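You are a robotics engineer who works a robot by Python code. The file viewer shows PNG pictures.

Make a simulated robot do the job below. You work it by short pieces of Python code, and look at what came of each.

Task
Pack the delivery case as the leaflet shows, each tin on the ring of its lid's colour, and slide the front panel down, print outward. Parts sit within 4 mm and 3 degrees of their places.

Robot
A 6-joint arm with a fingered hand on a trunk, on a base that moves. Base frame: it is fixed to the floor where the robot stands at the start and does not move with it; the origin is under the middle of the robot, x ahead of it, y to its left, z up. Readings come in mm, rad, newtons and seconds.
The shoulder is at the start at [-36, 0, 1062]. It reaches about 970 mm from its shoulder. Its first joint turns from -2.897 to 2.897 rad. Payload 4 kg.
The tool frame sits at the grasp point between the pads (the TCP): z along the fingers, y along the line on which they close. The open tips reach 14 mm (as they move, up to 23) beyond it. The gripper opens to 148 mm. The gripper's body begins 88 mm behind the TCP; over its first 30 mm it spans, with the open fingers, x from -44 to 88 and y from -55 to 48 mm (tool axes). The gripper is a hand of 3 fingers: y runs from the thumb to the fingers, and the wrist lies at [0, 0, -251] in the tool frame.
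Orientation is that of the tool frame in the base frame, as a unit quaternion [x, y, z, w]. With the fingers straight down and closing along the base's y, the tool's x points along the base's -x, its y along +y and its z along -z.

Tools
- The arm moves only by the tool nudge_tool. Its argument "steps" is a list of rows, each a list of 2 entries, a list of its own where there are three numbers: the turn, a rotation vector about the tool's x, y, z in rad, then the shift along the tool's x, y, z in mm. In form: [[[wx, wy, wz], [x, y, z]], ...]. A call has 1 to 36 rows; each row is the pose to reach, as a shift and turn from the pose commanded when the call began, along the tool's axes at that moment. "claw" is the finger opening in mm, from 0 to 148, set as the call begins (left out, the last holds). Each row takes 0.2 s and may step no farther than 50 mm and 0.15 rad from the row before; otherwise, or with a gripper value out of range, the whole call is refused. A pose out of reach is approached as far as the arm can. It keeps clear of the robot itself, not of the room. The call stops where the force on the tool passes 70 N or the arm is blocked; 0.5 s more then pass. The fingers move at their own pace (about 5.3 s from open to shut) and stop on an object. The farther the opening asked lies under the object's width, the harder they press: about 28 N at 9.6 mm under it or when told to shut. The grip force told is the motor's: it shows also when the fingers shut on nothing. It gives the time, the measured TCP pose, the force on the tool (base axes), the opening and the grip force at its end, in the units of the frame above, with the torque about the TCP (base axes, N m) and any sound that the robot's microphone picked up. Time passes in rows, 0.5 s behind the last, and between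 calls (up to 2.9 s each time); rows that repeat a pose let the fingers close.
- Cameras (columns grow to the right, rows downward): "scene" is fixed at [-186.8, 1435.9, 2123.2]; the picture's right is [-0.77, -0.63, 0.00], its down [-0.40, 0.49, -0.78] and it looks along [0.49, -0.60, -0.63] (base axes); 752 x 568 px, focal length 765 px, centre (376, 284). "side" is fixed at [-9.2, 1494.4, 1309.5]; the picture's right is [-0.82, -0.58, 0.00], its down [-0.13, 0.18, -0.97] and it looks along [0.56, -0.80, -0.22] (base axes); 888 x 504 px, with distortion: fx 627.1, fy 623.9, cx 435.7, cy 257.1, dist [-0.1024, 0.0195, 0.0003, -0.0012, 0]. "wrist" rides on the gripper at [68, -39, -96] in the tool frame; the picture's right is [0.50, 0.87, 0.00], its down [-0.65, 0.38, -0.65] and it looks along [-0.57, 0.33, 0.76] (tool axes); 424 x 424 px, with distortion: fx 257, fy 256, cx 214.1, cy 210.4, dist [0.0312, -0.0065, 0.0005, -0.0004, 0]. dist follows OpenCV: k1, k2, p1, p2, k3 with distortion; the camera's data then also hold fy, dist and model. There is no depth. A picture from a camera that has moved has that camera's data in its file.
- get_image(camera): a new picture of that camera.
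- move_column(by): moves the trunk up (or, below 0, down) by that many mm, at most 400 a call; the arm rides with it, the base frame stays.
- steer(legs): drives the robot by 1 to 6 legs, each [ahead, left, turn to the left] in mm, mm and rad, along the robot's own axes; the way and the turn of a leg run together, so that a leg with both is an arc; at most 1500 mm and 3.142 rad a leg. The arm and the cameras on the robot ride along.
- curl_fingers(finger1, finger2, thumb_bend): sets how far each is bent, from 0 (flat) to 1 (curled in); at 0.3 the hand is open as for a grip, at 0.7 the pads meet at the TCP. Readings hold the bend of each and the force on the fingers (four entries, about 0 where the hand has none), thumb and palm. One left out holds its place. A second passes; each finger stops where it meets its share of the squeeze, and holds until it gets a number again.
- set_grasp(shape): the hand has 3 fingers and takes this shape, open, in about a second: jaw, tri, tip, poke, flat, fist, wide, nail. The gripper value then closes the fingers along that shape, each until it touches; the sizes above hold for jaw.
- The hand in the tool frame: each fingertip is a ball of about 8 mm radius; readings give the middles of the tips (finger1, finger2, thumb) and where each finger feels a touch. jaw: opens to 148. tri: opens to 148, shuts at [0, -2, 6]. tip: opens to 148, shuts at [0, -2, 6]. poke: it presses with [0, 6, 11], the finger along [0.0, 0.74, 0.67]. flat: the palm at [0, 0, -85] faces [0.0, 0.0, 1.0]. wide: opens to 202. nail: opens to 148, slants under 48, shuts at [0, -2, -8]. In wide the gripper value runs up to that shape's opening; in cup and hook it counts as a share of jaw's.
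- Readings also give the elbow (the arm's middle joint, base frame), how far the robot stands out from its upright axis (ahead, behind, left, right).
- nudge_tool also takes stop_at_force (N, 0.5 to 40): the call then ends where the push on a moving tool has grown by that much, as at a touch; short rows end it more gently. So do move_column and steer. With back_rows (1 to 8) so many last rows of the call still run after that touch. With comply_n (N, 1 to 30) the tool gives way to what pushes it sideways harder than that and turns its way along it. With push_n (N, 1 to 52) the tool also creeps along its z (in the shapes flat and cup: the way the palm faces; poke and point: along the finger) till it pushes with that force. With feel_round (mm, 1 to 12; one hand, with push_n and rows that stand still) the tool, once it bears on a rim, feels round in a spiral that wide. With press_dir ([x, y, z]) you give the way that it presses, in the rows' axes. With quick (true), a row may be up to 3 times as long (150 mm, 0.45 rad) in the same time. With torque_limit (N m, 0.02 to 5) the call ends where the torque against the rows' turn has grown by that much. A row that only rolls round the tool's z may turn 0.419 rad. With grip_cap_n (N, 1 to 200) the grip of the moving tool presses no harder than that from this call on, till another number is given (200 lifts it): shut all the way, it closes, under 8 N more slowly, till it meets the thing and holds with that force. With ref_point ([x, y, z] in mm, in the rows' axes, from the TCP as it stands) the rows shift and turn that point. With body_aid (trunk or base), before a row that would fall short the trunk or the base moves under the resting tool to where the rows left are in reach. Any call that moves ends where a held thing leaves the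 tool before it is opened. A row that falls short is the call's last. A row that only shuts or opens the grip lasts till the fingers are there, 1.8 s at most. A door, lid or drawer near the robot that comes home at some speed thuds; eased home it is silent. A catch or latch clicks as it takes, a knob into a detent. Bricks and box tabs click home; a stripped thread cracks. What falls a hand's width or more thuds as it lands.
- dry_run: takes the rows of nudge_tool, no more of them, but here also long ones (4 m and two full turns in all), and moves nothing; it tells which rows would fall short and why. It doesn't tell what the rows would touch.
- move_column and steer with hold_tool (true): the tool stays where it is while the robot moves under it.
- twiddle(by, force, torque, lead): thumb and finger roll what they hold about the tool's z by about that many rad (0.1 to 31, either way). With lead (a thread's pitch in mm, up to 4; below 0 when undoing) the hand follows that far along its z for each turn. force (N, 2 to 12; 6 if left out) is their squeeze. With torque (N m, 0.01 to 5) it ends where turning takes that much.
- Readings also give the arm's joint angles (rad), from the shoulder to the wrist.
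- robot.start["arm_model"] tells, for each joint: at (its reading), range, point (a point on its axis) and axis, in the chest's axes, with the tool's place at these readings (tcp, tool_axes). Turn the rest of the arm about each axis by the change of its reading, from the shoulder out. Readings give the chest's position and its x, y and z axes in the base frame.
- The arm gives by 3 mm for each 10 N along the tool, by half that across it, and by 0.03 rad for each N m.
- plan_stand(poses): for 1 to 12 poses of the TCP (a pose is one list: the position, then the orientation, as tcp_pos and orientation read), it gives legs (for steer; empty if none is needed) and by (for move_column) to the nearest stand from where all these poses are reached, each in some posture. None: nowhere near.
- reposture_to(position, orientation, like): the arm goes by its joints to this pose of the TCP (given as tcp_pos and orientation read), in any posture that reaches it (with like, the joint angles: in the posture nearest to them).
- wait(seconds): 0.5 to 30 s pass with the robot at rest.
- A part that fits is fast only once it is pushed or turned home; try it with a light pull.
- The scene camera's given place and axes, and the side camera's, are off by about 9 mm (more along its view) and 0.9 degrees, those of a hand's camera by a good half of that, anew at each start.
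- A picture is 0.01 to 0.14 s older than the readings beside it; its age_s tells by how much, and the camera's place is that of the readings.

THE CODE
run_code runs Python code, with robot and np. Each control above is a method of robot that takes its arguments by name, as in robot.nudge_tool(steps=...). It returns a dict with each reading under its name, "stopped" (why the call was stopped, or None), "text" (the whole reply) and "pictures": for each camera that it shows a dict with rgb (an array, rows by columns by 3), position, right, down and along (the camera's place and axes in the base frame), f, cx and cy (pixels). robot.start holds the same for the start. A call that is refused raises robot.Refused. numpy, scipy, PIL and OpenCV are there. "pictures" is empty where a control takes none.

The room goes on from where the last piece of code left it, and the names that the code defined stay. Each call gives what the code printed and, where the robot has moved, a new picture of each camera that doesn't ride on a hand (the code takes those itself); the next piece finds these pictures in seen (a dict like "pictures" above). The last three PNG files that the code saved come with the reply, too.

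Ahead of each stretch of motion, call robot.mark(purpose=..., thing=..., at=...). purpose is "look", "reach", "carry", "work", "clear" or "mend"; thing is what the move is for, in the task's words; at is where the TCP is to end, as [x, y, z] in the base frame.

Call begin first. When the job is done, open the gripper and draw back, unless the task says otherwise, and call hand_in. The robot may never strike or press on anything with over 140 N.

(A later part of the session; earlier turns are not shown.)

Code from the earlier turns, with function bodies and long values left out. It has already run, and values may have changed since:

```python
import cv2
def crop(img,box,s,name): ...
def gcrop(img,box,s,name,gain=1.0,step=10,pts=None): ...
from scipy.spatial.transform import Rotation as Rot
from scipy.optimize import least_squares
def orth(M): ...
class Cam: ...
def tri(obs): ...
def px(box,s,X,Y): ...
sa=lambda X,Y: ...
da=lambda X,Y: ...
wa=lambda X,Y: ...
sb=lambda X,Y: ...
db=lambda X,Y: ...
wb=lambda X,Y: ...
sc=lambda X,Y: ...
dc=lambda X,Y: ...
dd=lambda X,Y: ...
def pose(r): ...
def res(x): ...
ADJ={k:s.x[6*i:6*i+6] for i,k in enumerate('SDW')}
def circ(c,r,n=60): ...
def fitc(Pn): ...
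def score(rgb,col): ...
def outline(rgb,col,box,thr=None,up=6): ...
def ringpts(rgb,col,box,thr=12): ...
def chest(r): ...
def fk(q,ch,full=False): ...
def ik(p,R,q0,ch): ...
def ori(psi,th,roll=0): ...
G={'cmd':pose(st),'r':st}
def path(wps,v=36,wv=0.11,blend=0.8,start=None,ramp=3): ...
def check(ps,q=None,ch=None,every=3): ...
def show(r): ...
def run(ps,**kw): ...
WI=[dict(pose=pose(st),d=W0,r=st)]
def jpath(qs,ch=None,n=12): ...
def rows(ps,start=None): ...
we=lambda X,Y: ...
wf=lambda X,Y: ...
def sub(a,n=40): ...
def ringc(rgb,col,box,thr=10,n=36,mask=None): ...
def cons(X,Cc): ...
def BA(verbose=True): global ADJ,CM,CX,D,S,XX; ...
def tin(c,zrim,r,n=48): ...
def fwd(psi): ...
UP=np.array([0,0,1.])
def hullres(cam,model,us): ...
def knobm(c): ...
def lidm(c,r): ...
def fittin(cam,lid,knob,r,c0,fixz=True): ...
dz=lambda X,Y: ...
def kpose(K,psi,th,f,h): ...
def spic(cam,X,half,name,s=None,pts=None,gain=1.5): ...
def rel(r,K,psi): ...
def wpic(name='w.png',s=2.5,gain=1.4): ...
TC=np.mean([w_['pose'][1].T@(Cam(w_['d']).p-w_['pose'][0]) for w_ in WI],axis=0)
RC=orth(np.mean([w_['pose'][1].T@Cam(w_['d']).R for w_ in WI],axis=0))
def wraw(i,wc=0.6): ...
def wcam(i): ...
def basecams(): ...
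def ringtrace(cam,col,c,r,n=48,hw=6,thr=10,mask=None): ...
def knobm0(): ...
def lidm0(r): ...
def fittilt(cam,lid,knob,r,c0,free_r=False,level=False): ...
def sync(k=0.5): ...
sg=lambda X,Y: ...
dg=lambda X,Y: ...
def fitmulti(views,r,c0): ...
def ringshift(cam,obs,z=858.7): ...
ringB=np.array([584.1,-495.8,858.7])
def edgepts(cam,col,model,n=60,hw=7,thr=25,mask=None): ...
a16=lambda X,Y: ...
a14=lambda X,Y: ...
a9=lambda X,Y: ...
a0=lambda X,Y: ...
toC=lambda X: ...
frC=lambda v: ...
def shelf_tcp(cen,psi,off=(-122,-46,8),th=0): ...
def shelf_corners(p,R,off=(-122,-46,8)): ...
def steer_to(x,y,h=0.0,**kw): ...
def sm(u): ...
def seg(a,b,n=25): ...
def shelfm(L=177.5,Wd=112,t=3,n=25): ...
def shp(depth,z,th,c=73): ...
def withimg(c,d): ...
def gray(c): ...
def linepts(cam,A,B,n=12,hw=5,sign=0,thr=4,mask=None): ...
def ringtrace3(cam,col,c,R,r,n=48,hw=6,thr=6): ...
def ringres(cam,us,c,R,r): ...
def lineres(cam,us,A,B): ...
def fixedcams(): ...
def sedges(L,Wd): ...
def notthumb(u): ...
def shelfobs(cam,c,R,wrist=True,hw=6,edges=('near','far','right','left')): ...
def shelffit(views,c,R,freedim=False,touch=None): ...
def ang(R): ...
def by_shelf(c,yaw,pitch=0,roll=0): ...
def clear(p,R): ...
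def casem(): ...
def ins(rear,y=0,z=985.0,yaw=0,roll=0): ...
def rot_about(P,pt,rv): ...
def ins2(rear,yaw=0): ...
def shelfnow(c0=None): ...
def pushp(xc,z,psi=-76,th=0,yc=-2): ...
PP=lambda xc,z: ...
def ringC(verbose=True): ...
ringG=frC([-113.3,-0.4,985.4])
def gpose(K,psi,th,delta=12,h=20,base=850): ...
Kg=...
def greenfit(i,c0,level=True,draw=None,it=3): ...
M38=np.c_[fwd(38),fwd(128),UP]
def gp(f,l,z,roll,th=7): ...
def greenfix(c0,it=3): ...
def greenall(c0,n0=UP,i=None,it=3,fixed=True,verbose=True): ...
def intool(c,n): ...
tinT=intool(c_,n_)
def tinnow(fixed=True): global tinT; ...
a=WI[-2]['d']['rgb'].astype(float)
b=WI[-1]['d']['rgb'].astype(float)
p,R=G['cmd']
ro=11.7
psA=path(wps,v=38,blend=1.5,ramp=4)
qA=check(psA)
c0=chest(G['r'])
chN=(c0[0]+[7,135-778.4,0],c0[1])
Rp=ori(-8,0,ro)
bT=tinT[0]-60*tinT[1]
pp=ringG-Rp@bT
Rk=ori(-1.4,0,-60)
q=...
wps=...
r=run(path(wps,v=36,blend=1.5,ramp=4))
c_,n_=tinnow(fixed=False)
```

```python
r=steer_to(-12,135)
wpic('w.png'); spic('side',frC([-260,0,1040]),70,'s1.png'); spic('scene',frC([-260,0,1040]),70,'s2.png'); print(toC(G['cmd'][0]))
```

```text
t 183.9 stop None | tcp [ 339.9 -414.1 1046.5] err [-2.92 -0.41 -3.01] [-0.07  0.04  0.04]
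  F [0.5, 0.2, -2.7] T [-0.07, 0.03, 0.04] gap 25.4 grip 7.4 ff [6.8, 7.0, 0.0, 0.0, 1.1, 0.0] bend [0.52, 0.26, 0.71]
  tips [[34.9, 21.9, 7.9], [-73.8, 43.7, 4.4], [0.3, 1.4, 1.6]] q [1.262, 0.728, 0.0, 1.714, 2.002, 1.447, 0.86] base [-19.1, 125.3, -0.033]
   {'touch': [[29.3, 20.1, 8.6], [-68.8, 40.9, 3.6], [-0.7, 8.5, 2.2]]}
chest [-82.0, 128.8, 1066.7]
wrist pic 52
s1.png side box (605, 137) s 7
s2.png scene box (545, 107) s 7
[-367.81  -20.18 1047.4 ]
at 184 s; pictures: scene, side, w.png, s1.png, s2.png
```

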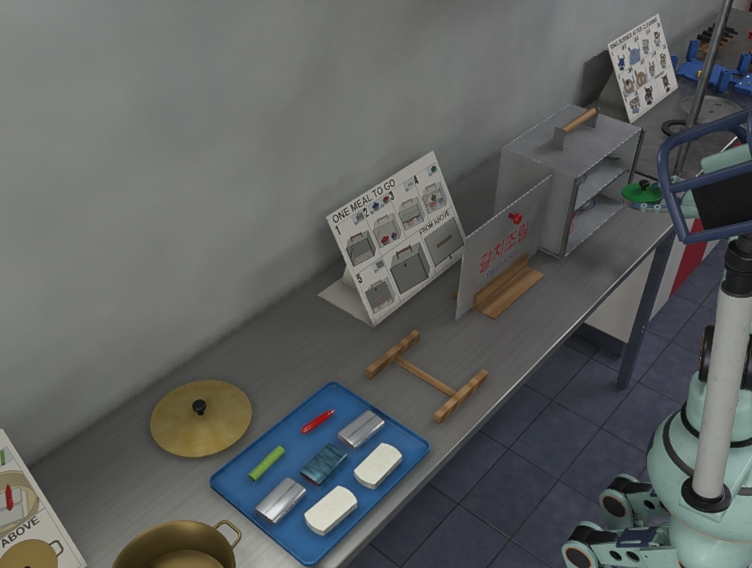

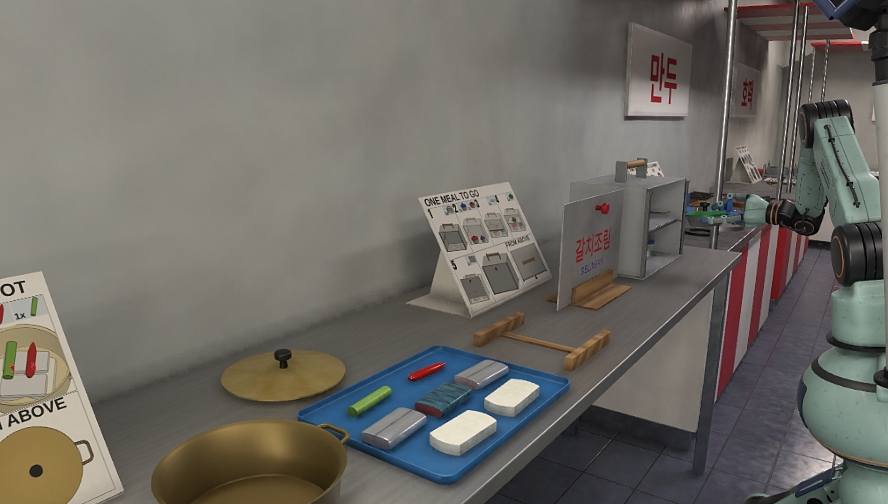

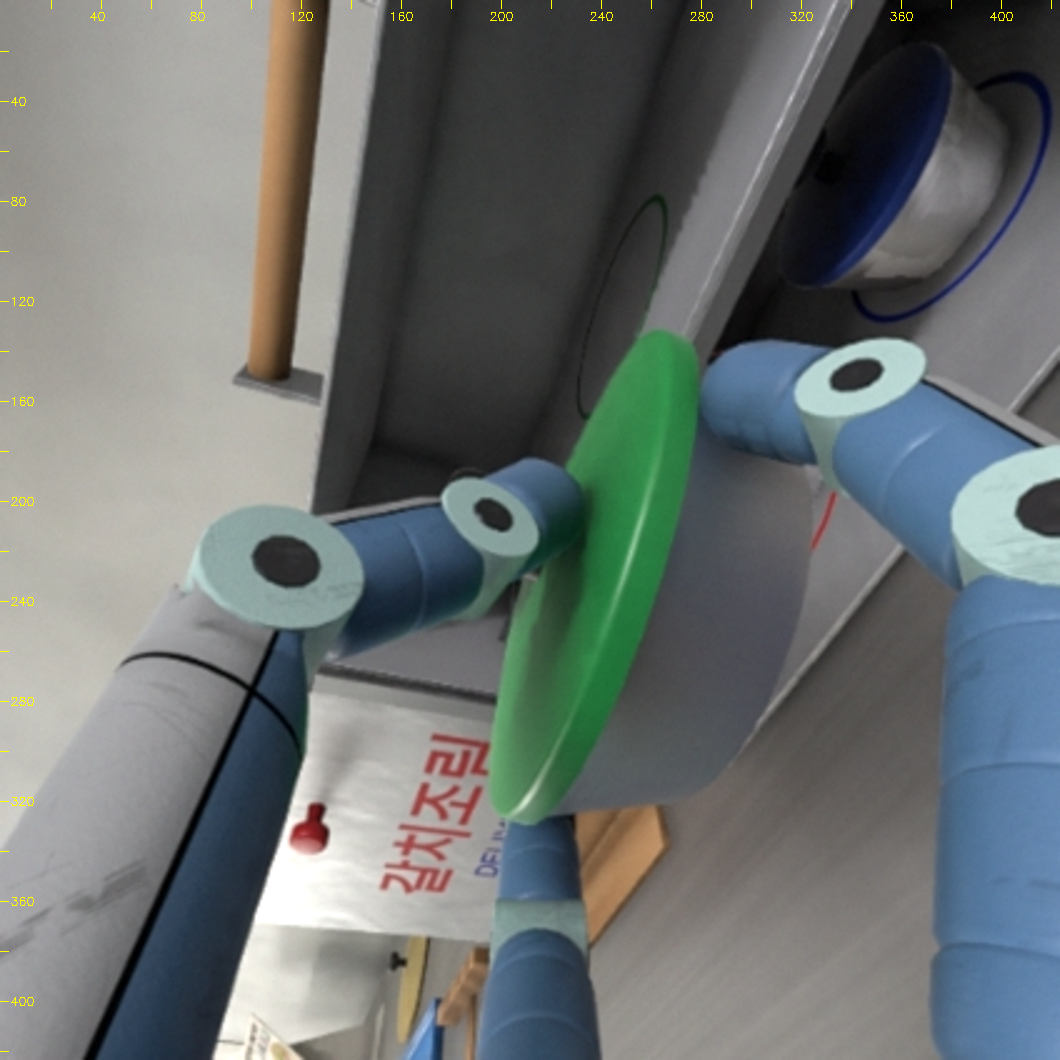

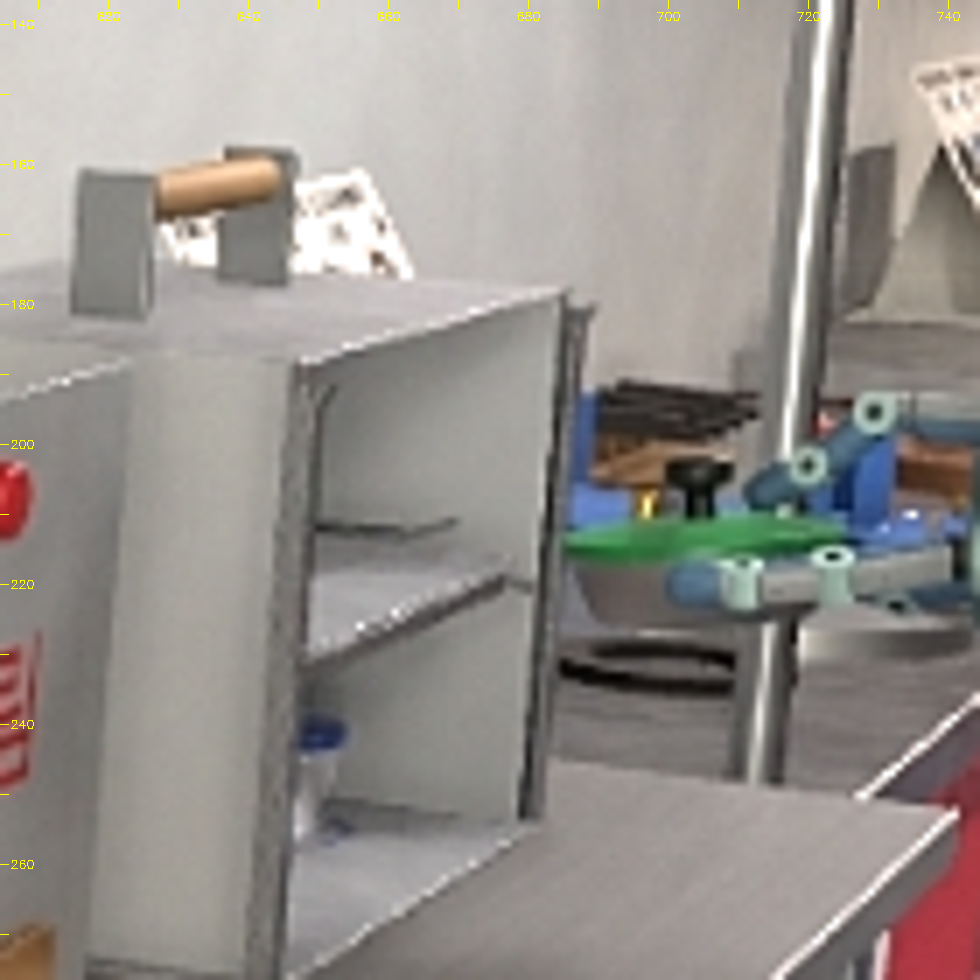

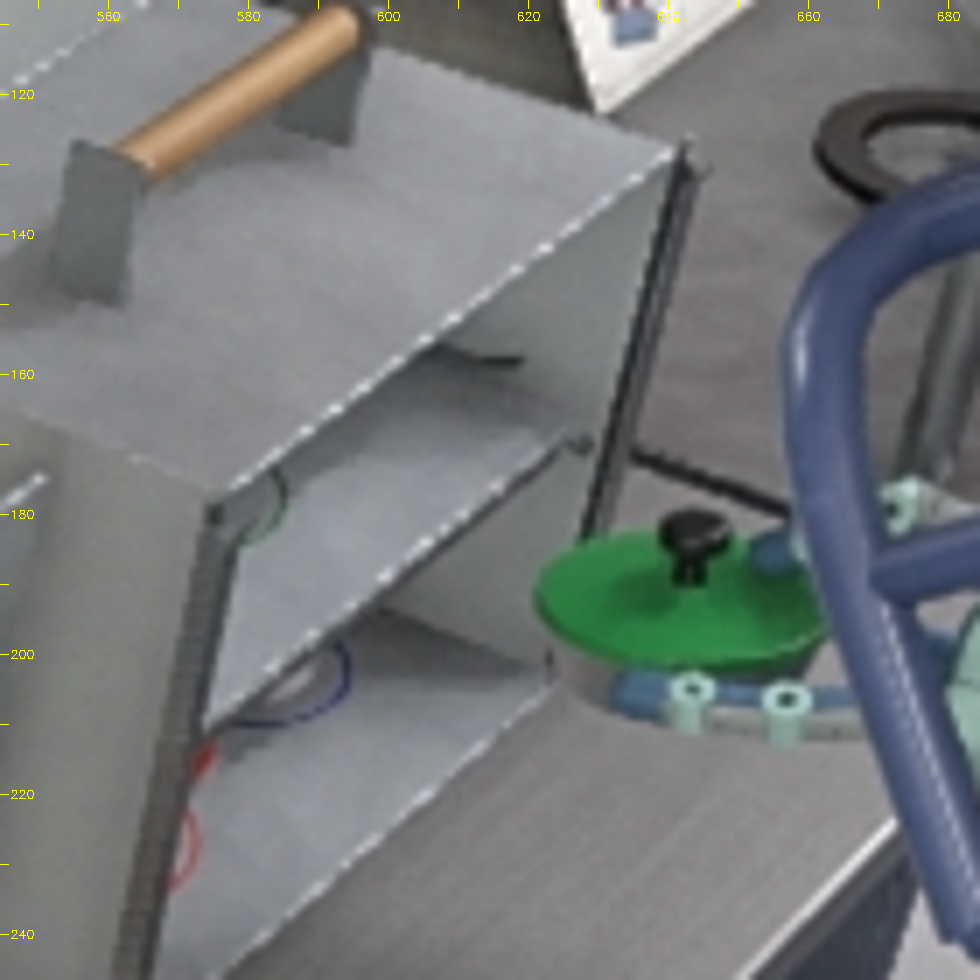

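```python
def tcam(i):
    c=Cam(WI[i]['d']); c.p=np.array(TC,float); c.R=np.array(RC); return c.adj(ADJ['W'])
def campose(i):
    c=wraw(i); R=c.R@RC.T; return c.p-R@TC,R
def greentool(i,draw=None):
    c=tcam(i); c0,n0=tinT; R0=Rot.align_vectors([n0],[UP])[0].as_matrix(); x=np.zeros(5)
    mod=lambda x:c0+x[:3]+lidm0(55)@(R0@Rot.from_rotvec([x[3]/100,x[4]/100,0]).as_matrix()).T
    for k in range(3):
        u=edgepts(c,'g',mod(x),hw=10 if k==0 else 5); f=lambda x:hullres(c,mod(x),u)
        s=least_squares(f,x,jac=lambda x:np.array([(f(x+d)-f(x-d))/0.1 for d in np.eye(5)*0.05]).T,loss='soft_l1'); x=s.x
    Rn=R0@Rot.from_rotvec([x[3]/100,x[4]/100,0]).as_matrix()
    if draw: gcrop(c.rgb,(120,80,380,340),4,draw,1.4,pts=np.r_[u,c.proj(c0+x[:3]+circ([0,0,-60],41,60)@Rn.T),c.proj(c0+x[:3]+knobm0()[::4]@Rn.T)])
    return c0+x[:3],Rn[:,2],np.sqrt(np.mean(s.fun**2))
for i in (49,50,51,52):
    k,n,e=greentool(i,'w1.png'); print(i,k,np.degrees(n),e,'base',k-60*n)
tinT=(k,n)
c=wcam(52)
u=ringtrace(c,'g',ringG,57.4,n=72,hw=5,thr=5); print(len(u))
def outside_lid(c,i,u,m=5):
    p,R=campose(i); R0=Rot.align_vectors([tinT[1]],[UP])[0].as_matrix(); L=p+(tinT[0]+lidm0(55)@R0.T)@R.T
    return u[hullres(c,L,u)<-m]
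u=outside_lid(c,52,u); print(len(u),ringshift(c,[(u,ringG,57.4)],985.4))
ub=ringtrace(c,'b',ringB,53.7,n=90,hw=6,thr=7); print(len(ub),ringshift(c,[(ub,ringB,53.75)]))
gcrop(c.rgb,(0,0,424,424),2.5,'w.png',1.8,pts=np.r_[c.proj(casem()),c.proj(circ(ringG,57.4,24)),c.proj(circ(ringB,53.7,24)),c.proj([frC(v) for v in seg([-223.3,-178,985.4],[-223.3,178,985.4],30)])])
print(campose(52)[0],G['cmd'][0],pose(G['r'])[0])
```

```text
49 [-25.5   -4.44  19.32] [-11.01 -55.91   6.  ] 0.3909923967736063 base [-13.98  54.1   13.04]
50 [-25.51  -4.4   19.42] [-10.98 -55.91   6.06] 0.3820825559724352 base [-14.01  54.14  13.07]
51 [-25.31  -4.46  19.43] [-10.93 -55.88   6.35] 0.3846648571454178 base [-13.87  54.06  12.78]
52 [-25.4   -4.28  19.76] [-10.89 -55.89   6.4 ] 0.48057494858694616 base [-13.99  54.24  13.06]
11
11 (array([ 2.14,  0.28, -0.29]), np.float64(0.23955117333460882))
45 (array([-0.06, -0.1 , -0.17]), np.float64(0.07924378380096456))
[ 340.1  -414.21 1047.45] [ 340.78 -413.98 1047.4 ] [ 339.9 -414.1 1046.5]
at 184 s; pictures: w1.png, w.png
```

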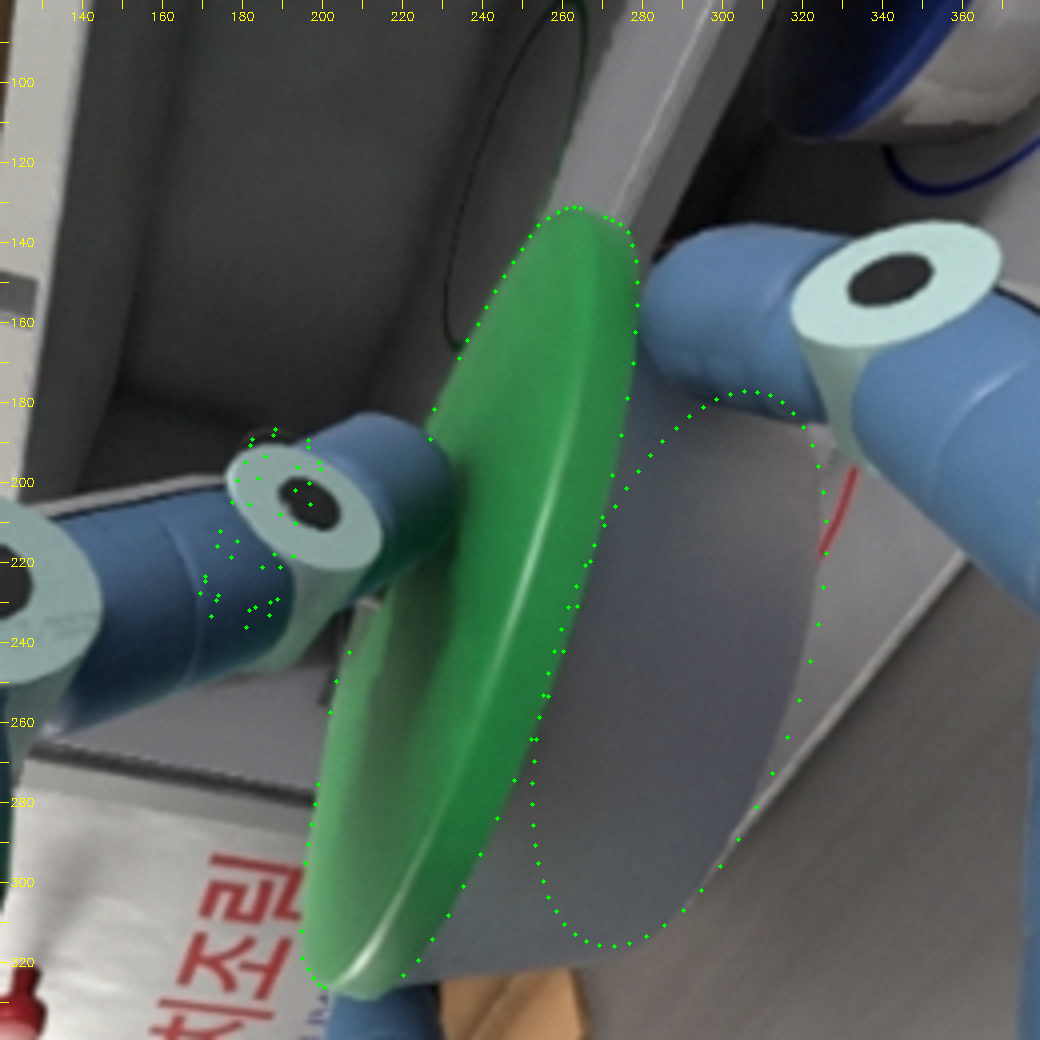

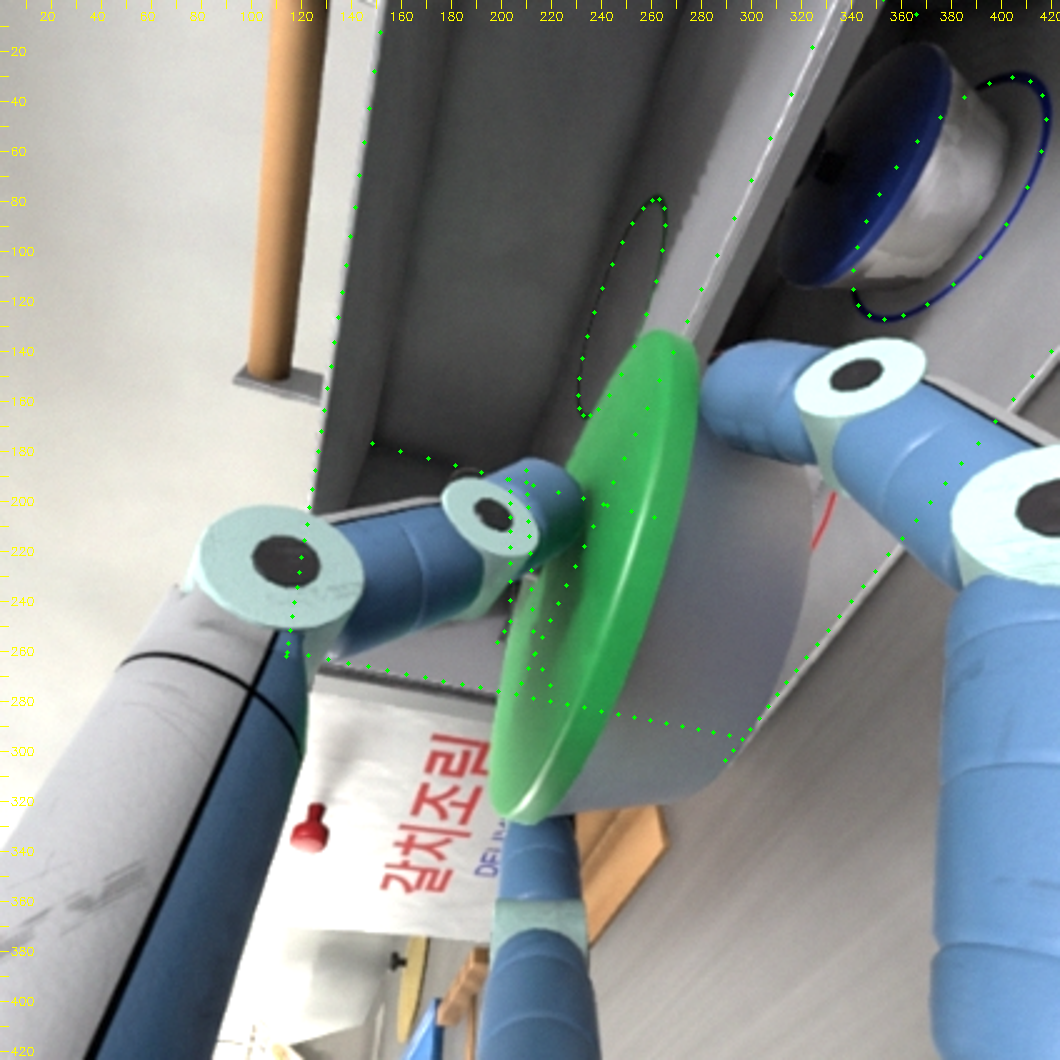

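```python
bT=np.array([-14,54.2,13.0]); Rp=ori(-8,-1.5,11.2); pp=ringG-Rp@bT; print(pp,np.degrees(Rp@tinT[1]))
robot.mark(purpose='carry',thing='green tin',at=[float(v) for v in pp])
ps=path([(np.r_[(pp-140*fwd(-3))[:2],1048],Rp),(np.r_[pp[:2],1045.5],Rp)],v=22,ramp=3); check(ps)
r=run(ps)
def ringG_meas(name='w.png'):
    wpic(name); i=len(WI)-1; c=wcam(i); k,n,e=greentool(i); p,R=campose(i); b=p+R@(k-60*n)
    u=ringtrace(c,'g',ringG,57.4,n=120,hw=9,thr=4); u=outside_lid(c,i,u,8) if len(u) else u
    sh=ringshift(c,[(u,ringG,57.4)],985.4) if len(u)>4 else None
    print('tin in tool',k,np.degrees(n),e,'base',b,'tilt',np.degrees(R@n)[:2],'ring',len(u),sh,'base-ringG',b-ringG,'campose-cmd',p-G['cmd'][0])
    gcrop(c.rgb,(0,0,424,424),2.5,name,1.8,pts=np.r_[c.proj(circ(ringG,57.4,24)),u] if len(u) else c.proj(circ(ringG,57.4,24))); return b,sh
b,sh=ringG_meas(); spic('side',frC([-260,0,1040]),70,'s1.png'); spic('scene',frC([-260,0,1040]),70,'s2.png')
```

```text
[ 578.18 -423.12 1035.49] [ 4.83 -0.85 57.09]
0 [ 344. -414. 1047.] [1.26 0.73 0.   1.71 2.01 1.44 0.86] e0.0 dq0.00 elb [  68. -140. 1297.] wr [  96. -380. 1047.]
3 [ 395. -415. 1048.] [1.17 0.75 0.   1.64 2.08 1.38 0.87] e0.0 dq0.04 elb [  92. -137. 1286.] wr [ 147. -381. 1044.]
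6 [ 460. -417. 1048.] [1.07 0.8  0.   1.52 2.16 1.28 0.89] e0.0 dq0.05 elb [ 121. -135. 1268.] wr [ 211. -382. 1041.]
9 [ 524. -420. 1046.] [0.97 0.86 0.   1.35 2.2  1.17 0.94] e0.0 dq0.06 elb [ 148. -134. 1243.] wr [ 276. -385. 1040.]
12 [ 575. -423. 1046.] [0.91 0.93 0.   1.18 2.21 1.07 0.99] e0.0 dq0.04 elb [ 169. -134. 1217.] wr [ 326. -388. 1039.]
13 [ 578. -423. 1046.] [0.91 0.94 0.   1.17 2.21 1.06 0.99] e0.0 dq0.01 elb [ 170. -134. 1215.] wr [ 330. -388. 1039.]
t 187.0 stop None | tcp [ 578.9 -422.3 1045.7] err [0.72 0.82 0.2 ] [-0.1  -0.05 -0.28]
  F [0.0, -0.4, -1.1] T [-0.01, 0.04, -0.01] gap 25.4 grip 7.4 ff [6.9, 7.0, 0.0, 0.1, 1.1, 0.0] bend [0.52, 0.26, 0.71]
  tips [[34.9, 21.9, 7.9], [-73.8, 43.7, 4.4], [0.3, 1.4, 1.6]] q [0.904, 0.939, 0.0, 1.168, 2.217, 1.056, 0.99] base [-19.1, 125.6, -0.033]
   {'touch': [[30.1, 19.6, 8.2], [-69.6, 41.1, 4.0], [0.0, 7.9, 2.4]], "joints allow a turn about the tool's z of": [1.92, -4.014]}
wrist pic 53
tin in tool [ 21.38 -31.5   -5.54] [-16.31 -54.4    7.58] 0.08122380555159117 base [ 561.25 -453.16 1012.57] tilt [6.79 4.56] ring 39 (array([ 0.65,  0.22, -0.59]), np.float64(0.2670478906334392)) base-ringG [-34.48 -52.08  27.17] campose-cmd [ 0.16  0.67 -0.15]
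s1.png side box (605, 137) s 7
s2.png scene box (545, 107) s 7
at 187 s; pictures: scene, side, w.png, s1.png, s2.png
```

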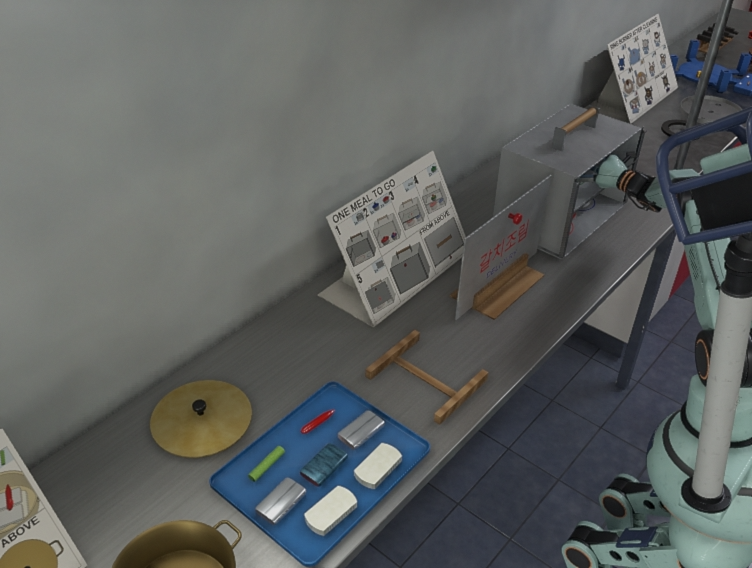

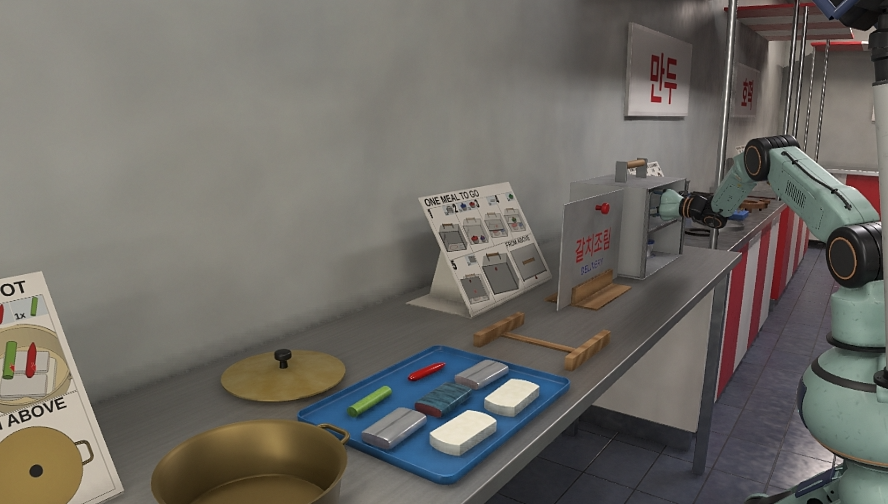

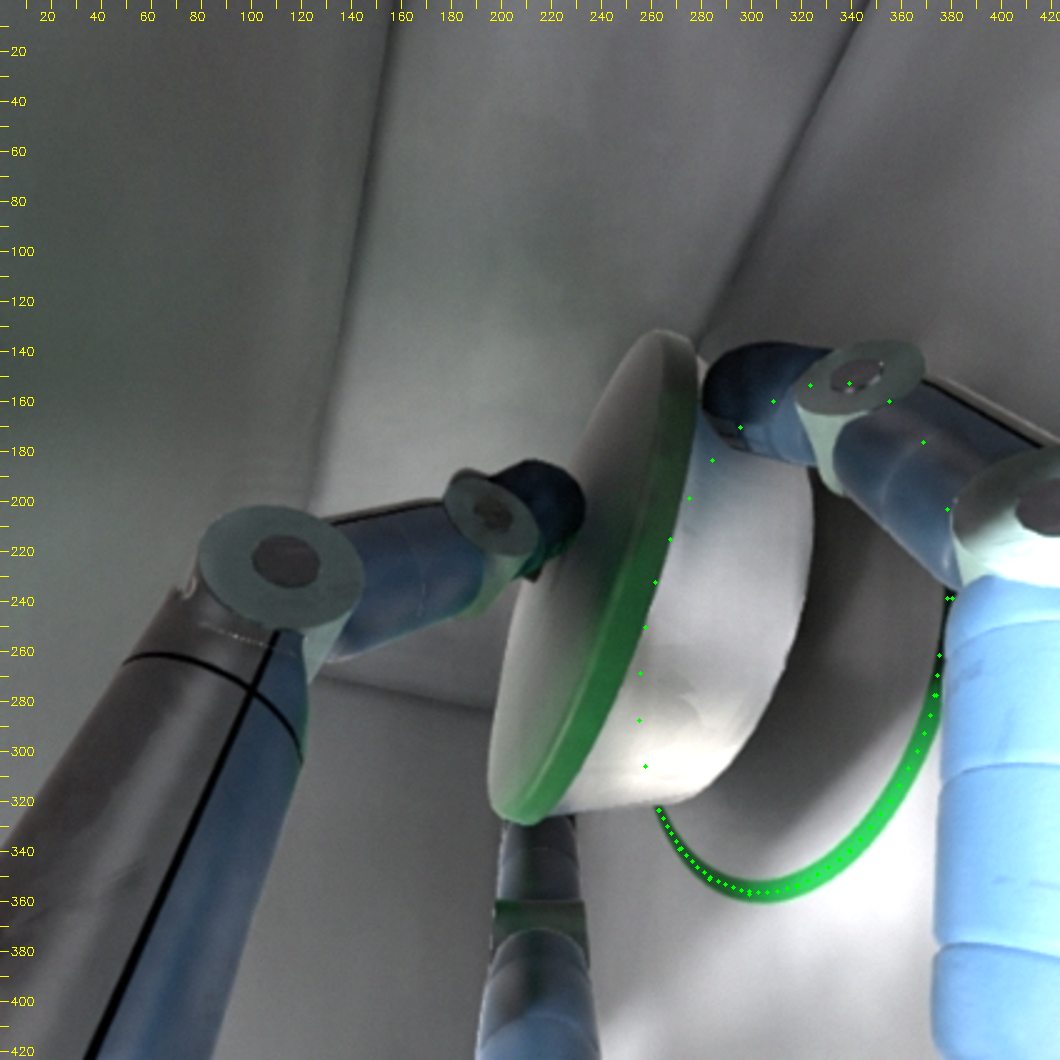

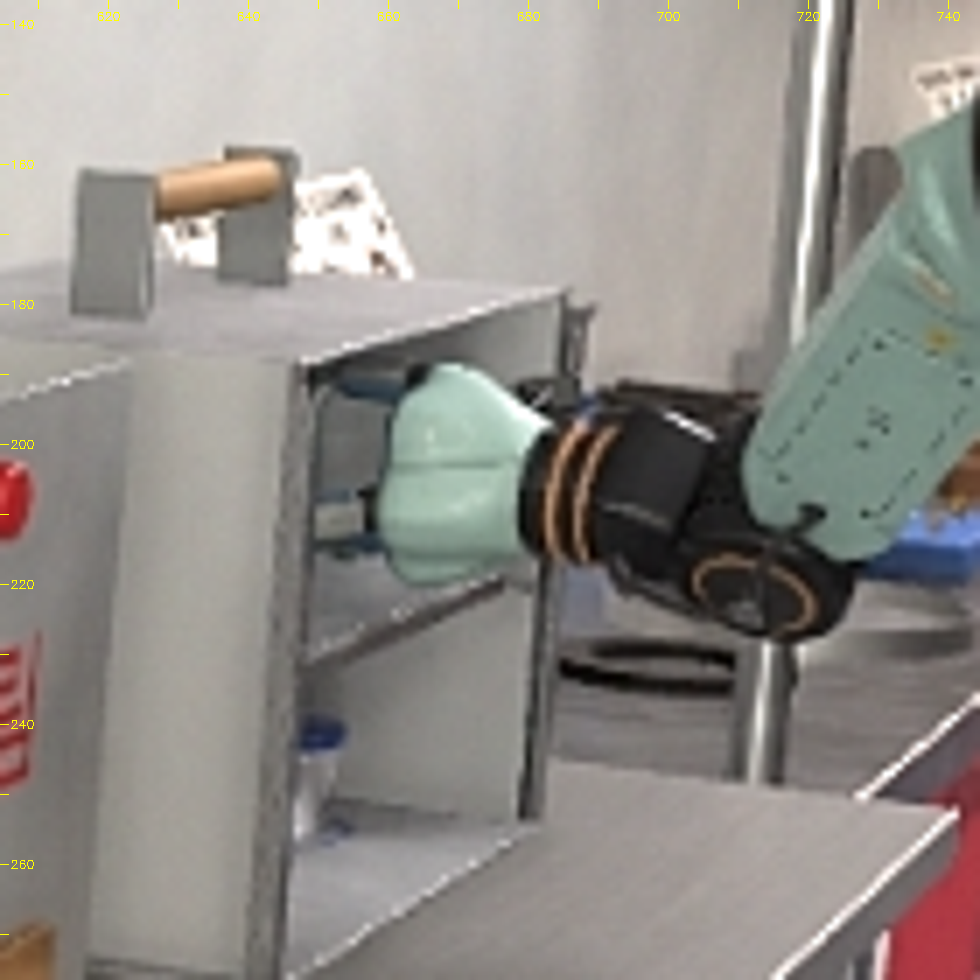

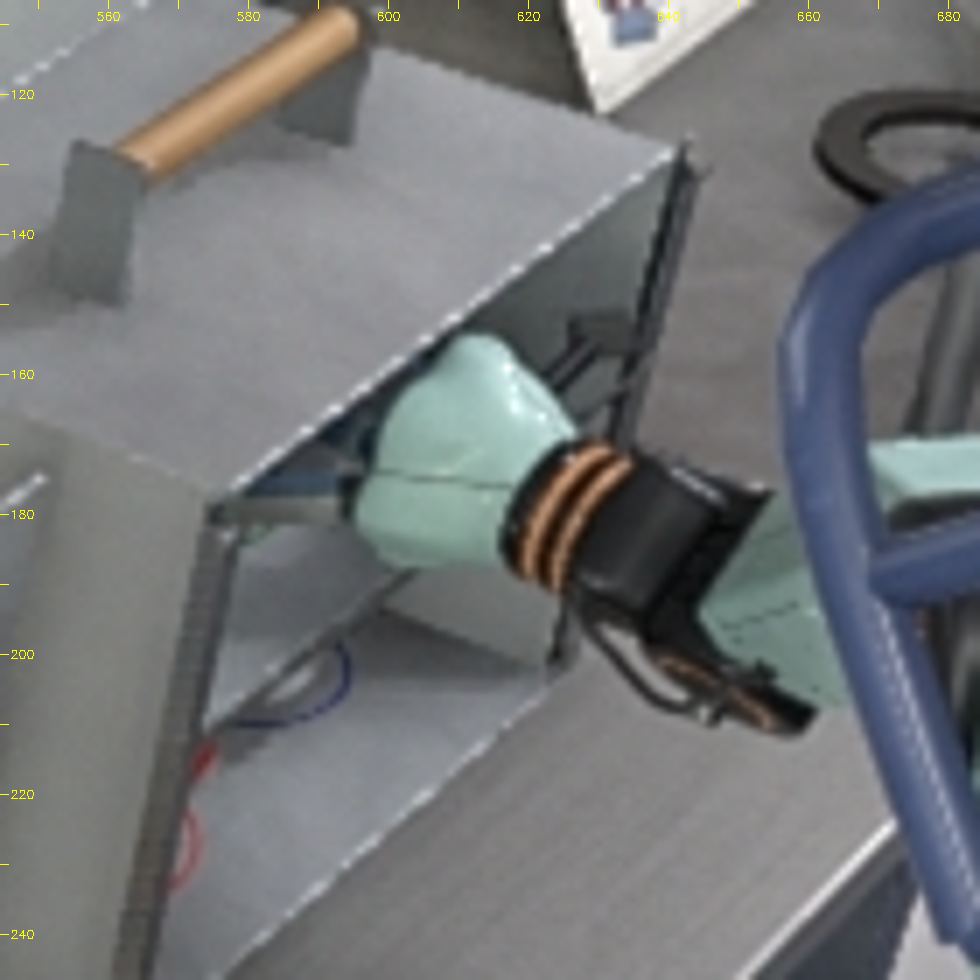

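```python
piv=np.array([-19.5,32.8,6.2]); p0=pp+[0.5,-0.45,-0.45]; A=p0+Rp@piv
R1=ori(-8,-0.5,11.2); R2=ori(-8,3,11.0)
w1=(A+[0,0,4.5]-R1@piv,R1); w2=(A-1.7*fwd(-8)+[0,0,-1.3]-R2@piv,R2); print(w1[0],w2[0])
r=run(path([w1,w2],v=2.5,ramp=2,blend=0.4),stop_at_force=4.5)
def ringG_meas(name='w.png'):
    wpic(name); i=len(WI)-1; c=wcam(i); p,R=campose(i)
    u=ringtrace(c,'g',ringG,57.4,n=120,hw=9,thr=10); Kr=ringG+[0,0,60]
    u=u[hullres(c,Kr+lidm0(55),u)<-14]; sh=ringshift(c,[(u,ringG,57.4)],985.4); print('ring',len(u),sh,'campose-cmd',p-G['cmd'][0]); cen=ringG+sh[0]
    h=cv2.convexHull(c.proj(cen+[0,0,60]+lidm0(55)).astype(np.float32))[:,0]; h2=cv2.convexHull(c.proj(cen+[0,0,60]+knobm0()).astype(np.float32))[:,0]
    gcrop(c.rgb,(0,0,424,424),2.5,name,1.8,pts=np.r_[c.proj(circ(cen,57.4,24)),c.proj(circ(cen,41,40)),h[::2],h2[::2]]); return c,cen
c,cen=ringG_meas()
```

```text
[ 579.17 -423.64 1039.66] [ 579.23 -423.54 1034.29]
t 188.6 stop None | tcp [ 579.7 -423.7 1035.6] err [ 0.47 -0.16  1.31] [-0.07 -0.36 -0.16]
  F [0.0, 0.8, -1.1] T [-0.07, -0.05, -0.05] gap 25.3 grip 6.6 ff [6.2, 6.1, 0.0, 0.0, 1.1, 0.0] bend [0.52, 0.26, 0.71]
  tips [[34.9, 21.9, 7.9], [-73.8, 43.7, 4.4], [-0.3, 1.4, 2.0]] q [0.908, 0.93, 0.0, 1.159, 2.143, 0.998, 1.038] base [-19.1, 125.6, -0.033]
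   {'touch': [[29.4, 20.6, 8.4], [-68.4, 40.0, 3.0], [0.2, 9.6, 2.9]], "joints allow a turn about the tool's z of": [1.92, -4.014]}
wrist pic 54
ring 36 (array([-0.4 , -0.56, -0.46]), np.float64(0.09754613072428239)) campose-cmd [-0.9  -0.07  0.39]
at 189 s; pictures: scene, side, w.png
```

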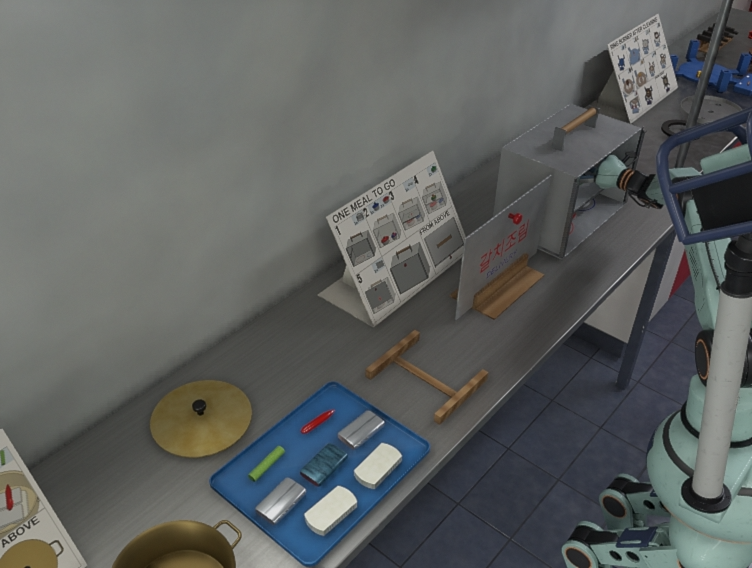

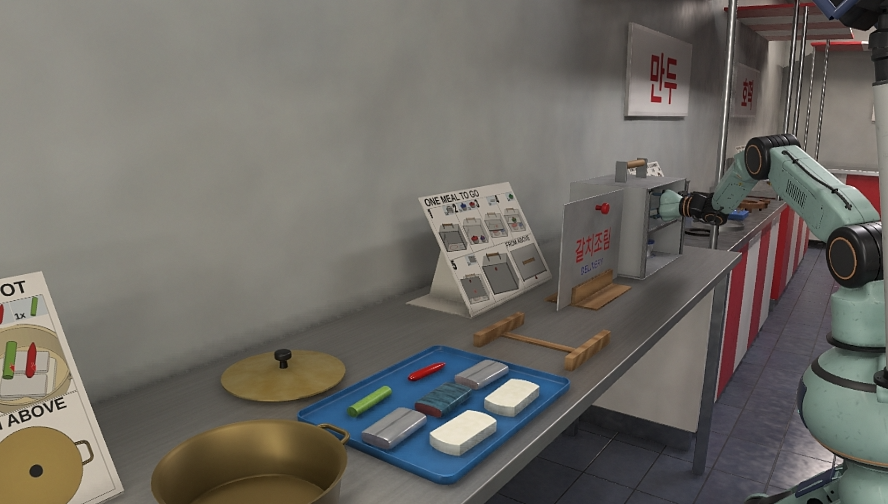

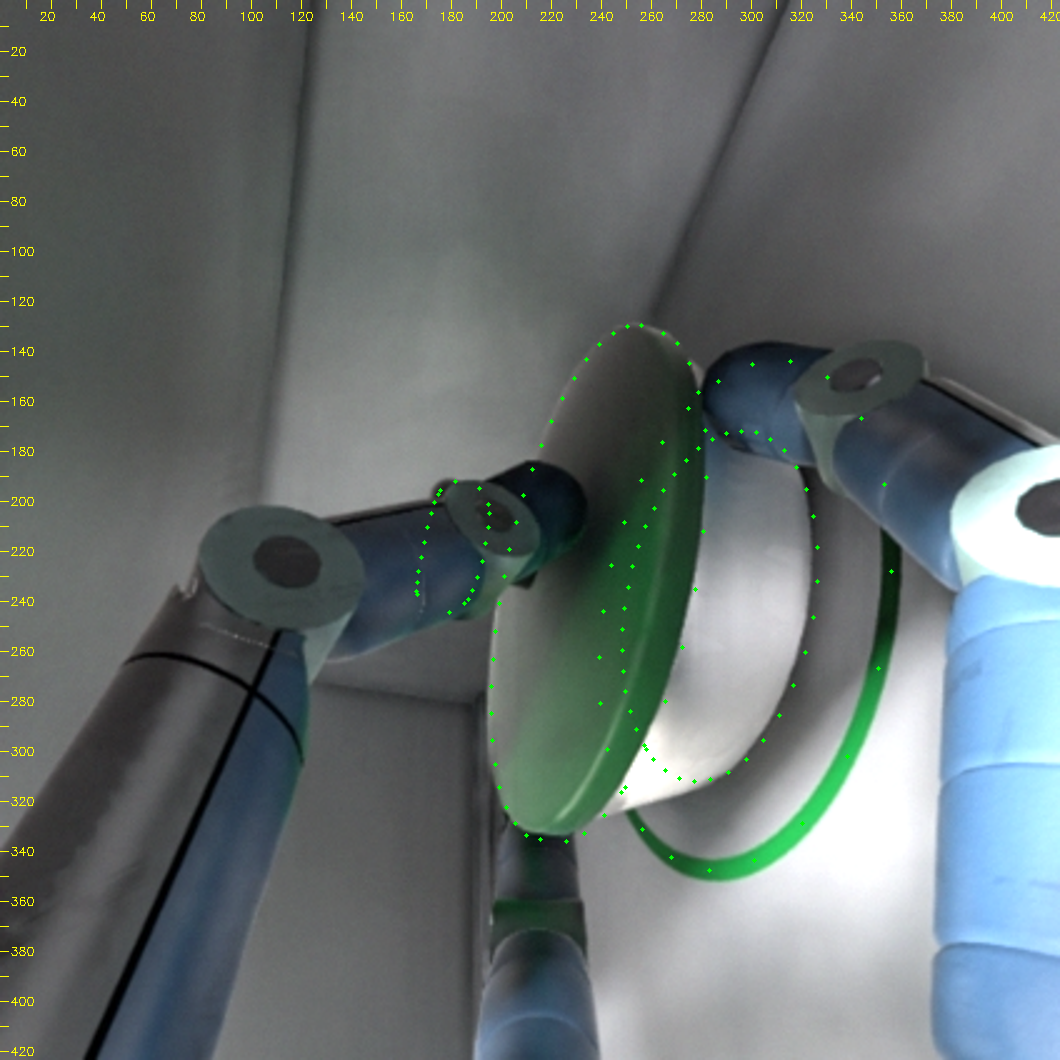

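```python
robot.mark(purpose='clear',thing='green tin',at=[410.,-402.,1045.])
r=robot.curl_fingers(finger1=0.475,finger2=0.21,thumb_bend=0.70); G['r']=r; show(r); rel(r,ringG+[0,0,60],-8)
c,cen=ringG_meas()
```

```text
t 189.9 stop None | tcp [ 579.8 -423.4 1035.1] err [0.57 0.14 0.81] [-0.   -0.2  -0.09]
  F [0.4, 0.3, 0.3] T [-0.04, 0.12, 0.02] gap 38.1 grip 0.7 ff [1.4, 0.1, 0.1, 0.0, 0.0, 0.0] bend [0.48, 0.22, 0.7]
  tips [[43.0, 23.5, 4.8], [-79.3, 46.1, 0.6], [0.3, -7.0, 6.0]] q [0.908, 0.93, 0.0, 1.159, 2.142, 0.997, 1.04] base [-19.1, 125.6, -0.033]
   {'mean force': [0.17, -0.29, 0.4], 'touch': [[58.5, 42.0, -46.5], None, None]}
tips (f,l,h) [[ -9.46 -62.03 -41.79]
 [-13.41  62.34 -40.38]
 [ -6.35 -25.96  -3.79]]
touch [-61.75 -73.63 -60.38]
wrist pic 55
ring 38 (array([-0.43, -0.68, -0.08]), np.float64(0.07358061436393544)) campose-cmd [-0.85  0.03  0.18]
at 190 s; pictures: scene, side, w.png
```

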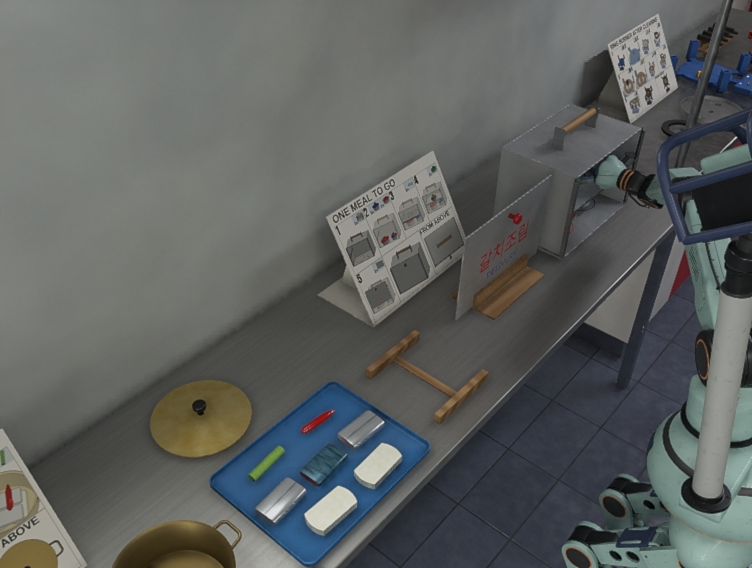

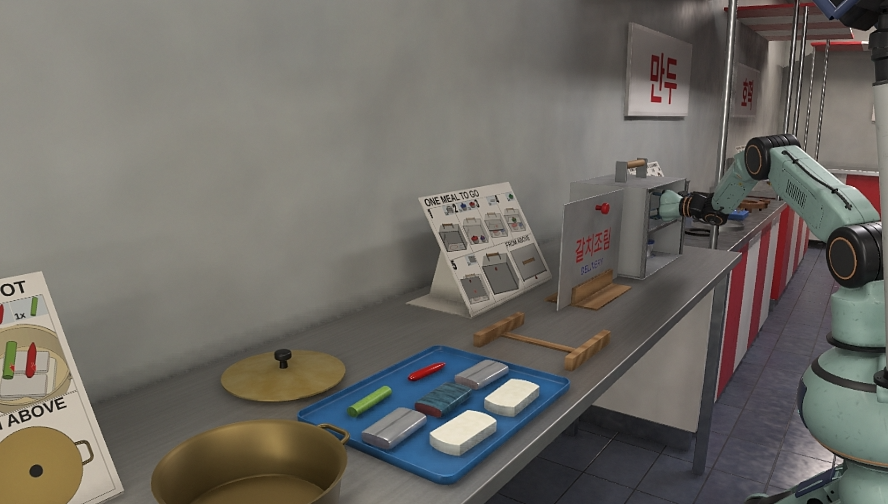

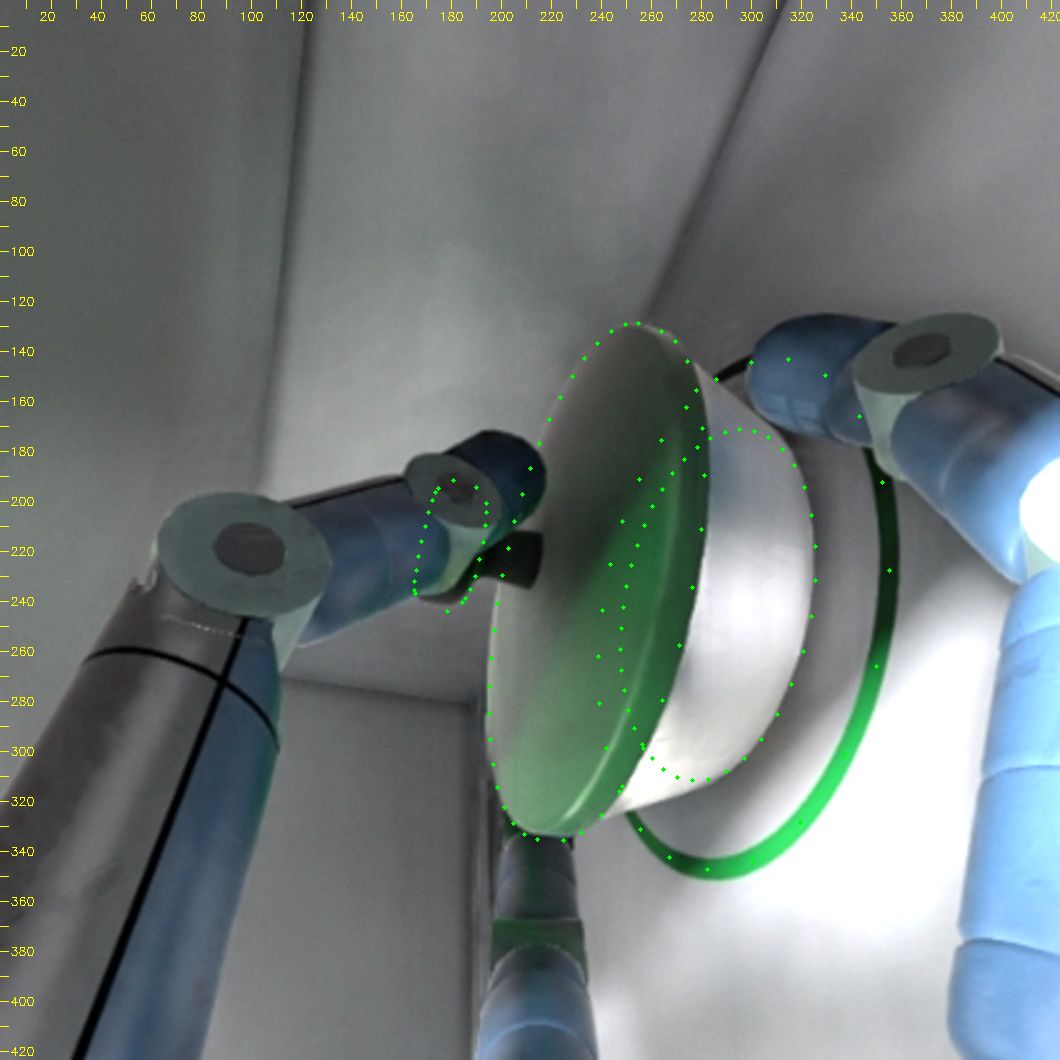

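```python
from PIL import Image, ImageDraw
def tiles(X,half_mm,name,n=6,size=500,gain=1.5,pts=None,idx=None):
    L=[]
    for i in (idx or range(len(WI))):
        c=wcam(i); d=np.linalg.norm(X-c.p)
        if (X-c.p)@c.ray(np.array([214.,210.]))/d<0.6: continue
        u=c.proj(X)
        if u.min()>8 and u.max()<416: L.append((d,i,u))
    if idx is None: L.sort(key=lambda t:t[0])
    print(name,[(i,int(d)) for d,i,u in L]); out=Image.new('RGB',(3*size,((min(n,len(L))+2)//3)*size))
    for k,(d,i,u) in enumerate(L[:n]):
        c=wcam(i); h=half_mm*257/d; s=size/(2*h); Mx=np.array([[s,0,size/2-s*u[0]],[0,s,size/2-s*u[1]]])
        im=Image.fromarray(np.clip(cv2.warpAffine(c.rgb,Mx,(size,size),flags=cv2.INTER_CUBIC)*gain,0,255).astype(np.uint8)); dr=ImageDraw.Draw(im); dr.text((4,4),'%d cam %s'%(i,toC(c.p).round()),fill=(255,255,0))
        if pts is not None:
            for v in c.proj(pts)@Mx[:,:2].T+Mx[:,2]: dr.ellipse([v[0]-1.5,v[1]-1.5,v[0]+1.5,v[1]+1.5],fill=(0,255,0))
        out.paste(im,((k%3)*size,(k//3)*size))
    out.save(name)
tiles(frC([-237,185,1100]),45,'a.png',n=9,size=420); tiles(frC([-237,-185,1100]),45,'b.png',n=9,size=420); tiles(np.array([530,4.5,1077.4]),45,'c.png',n=9,size=420)
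```

```text
a.png [(52, 351), (0, 412)]
b.png [(32, 260), (31, 263), (30, 289), (27, 431), (28, 433), (29, 438), (26, 448), (25, 470)]
c.png [(52, 557), (0, 568)]
at 190 s; pictures: a.png, b.png, c.png
```

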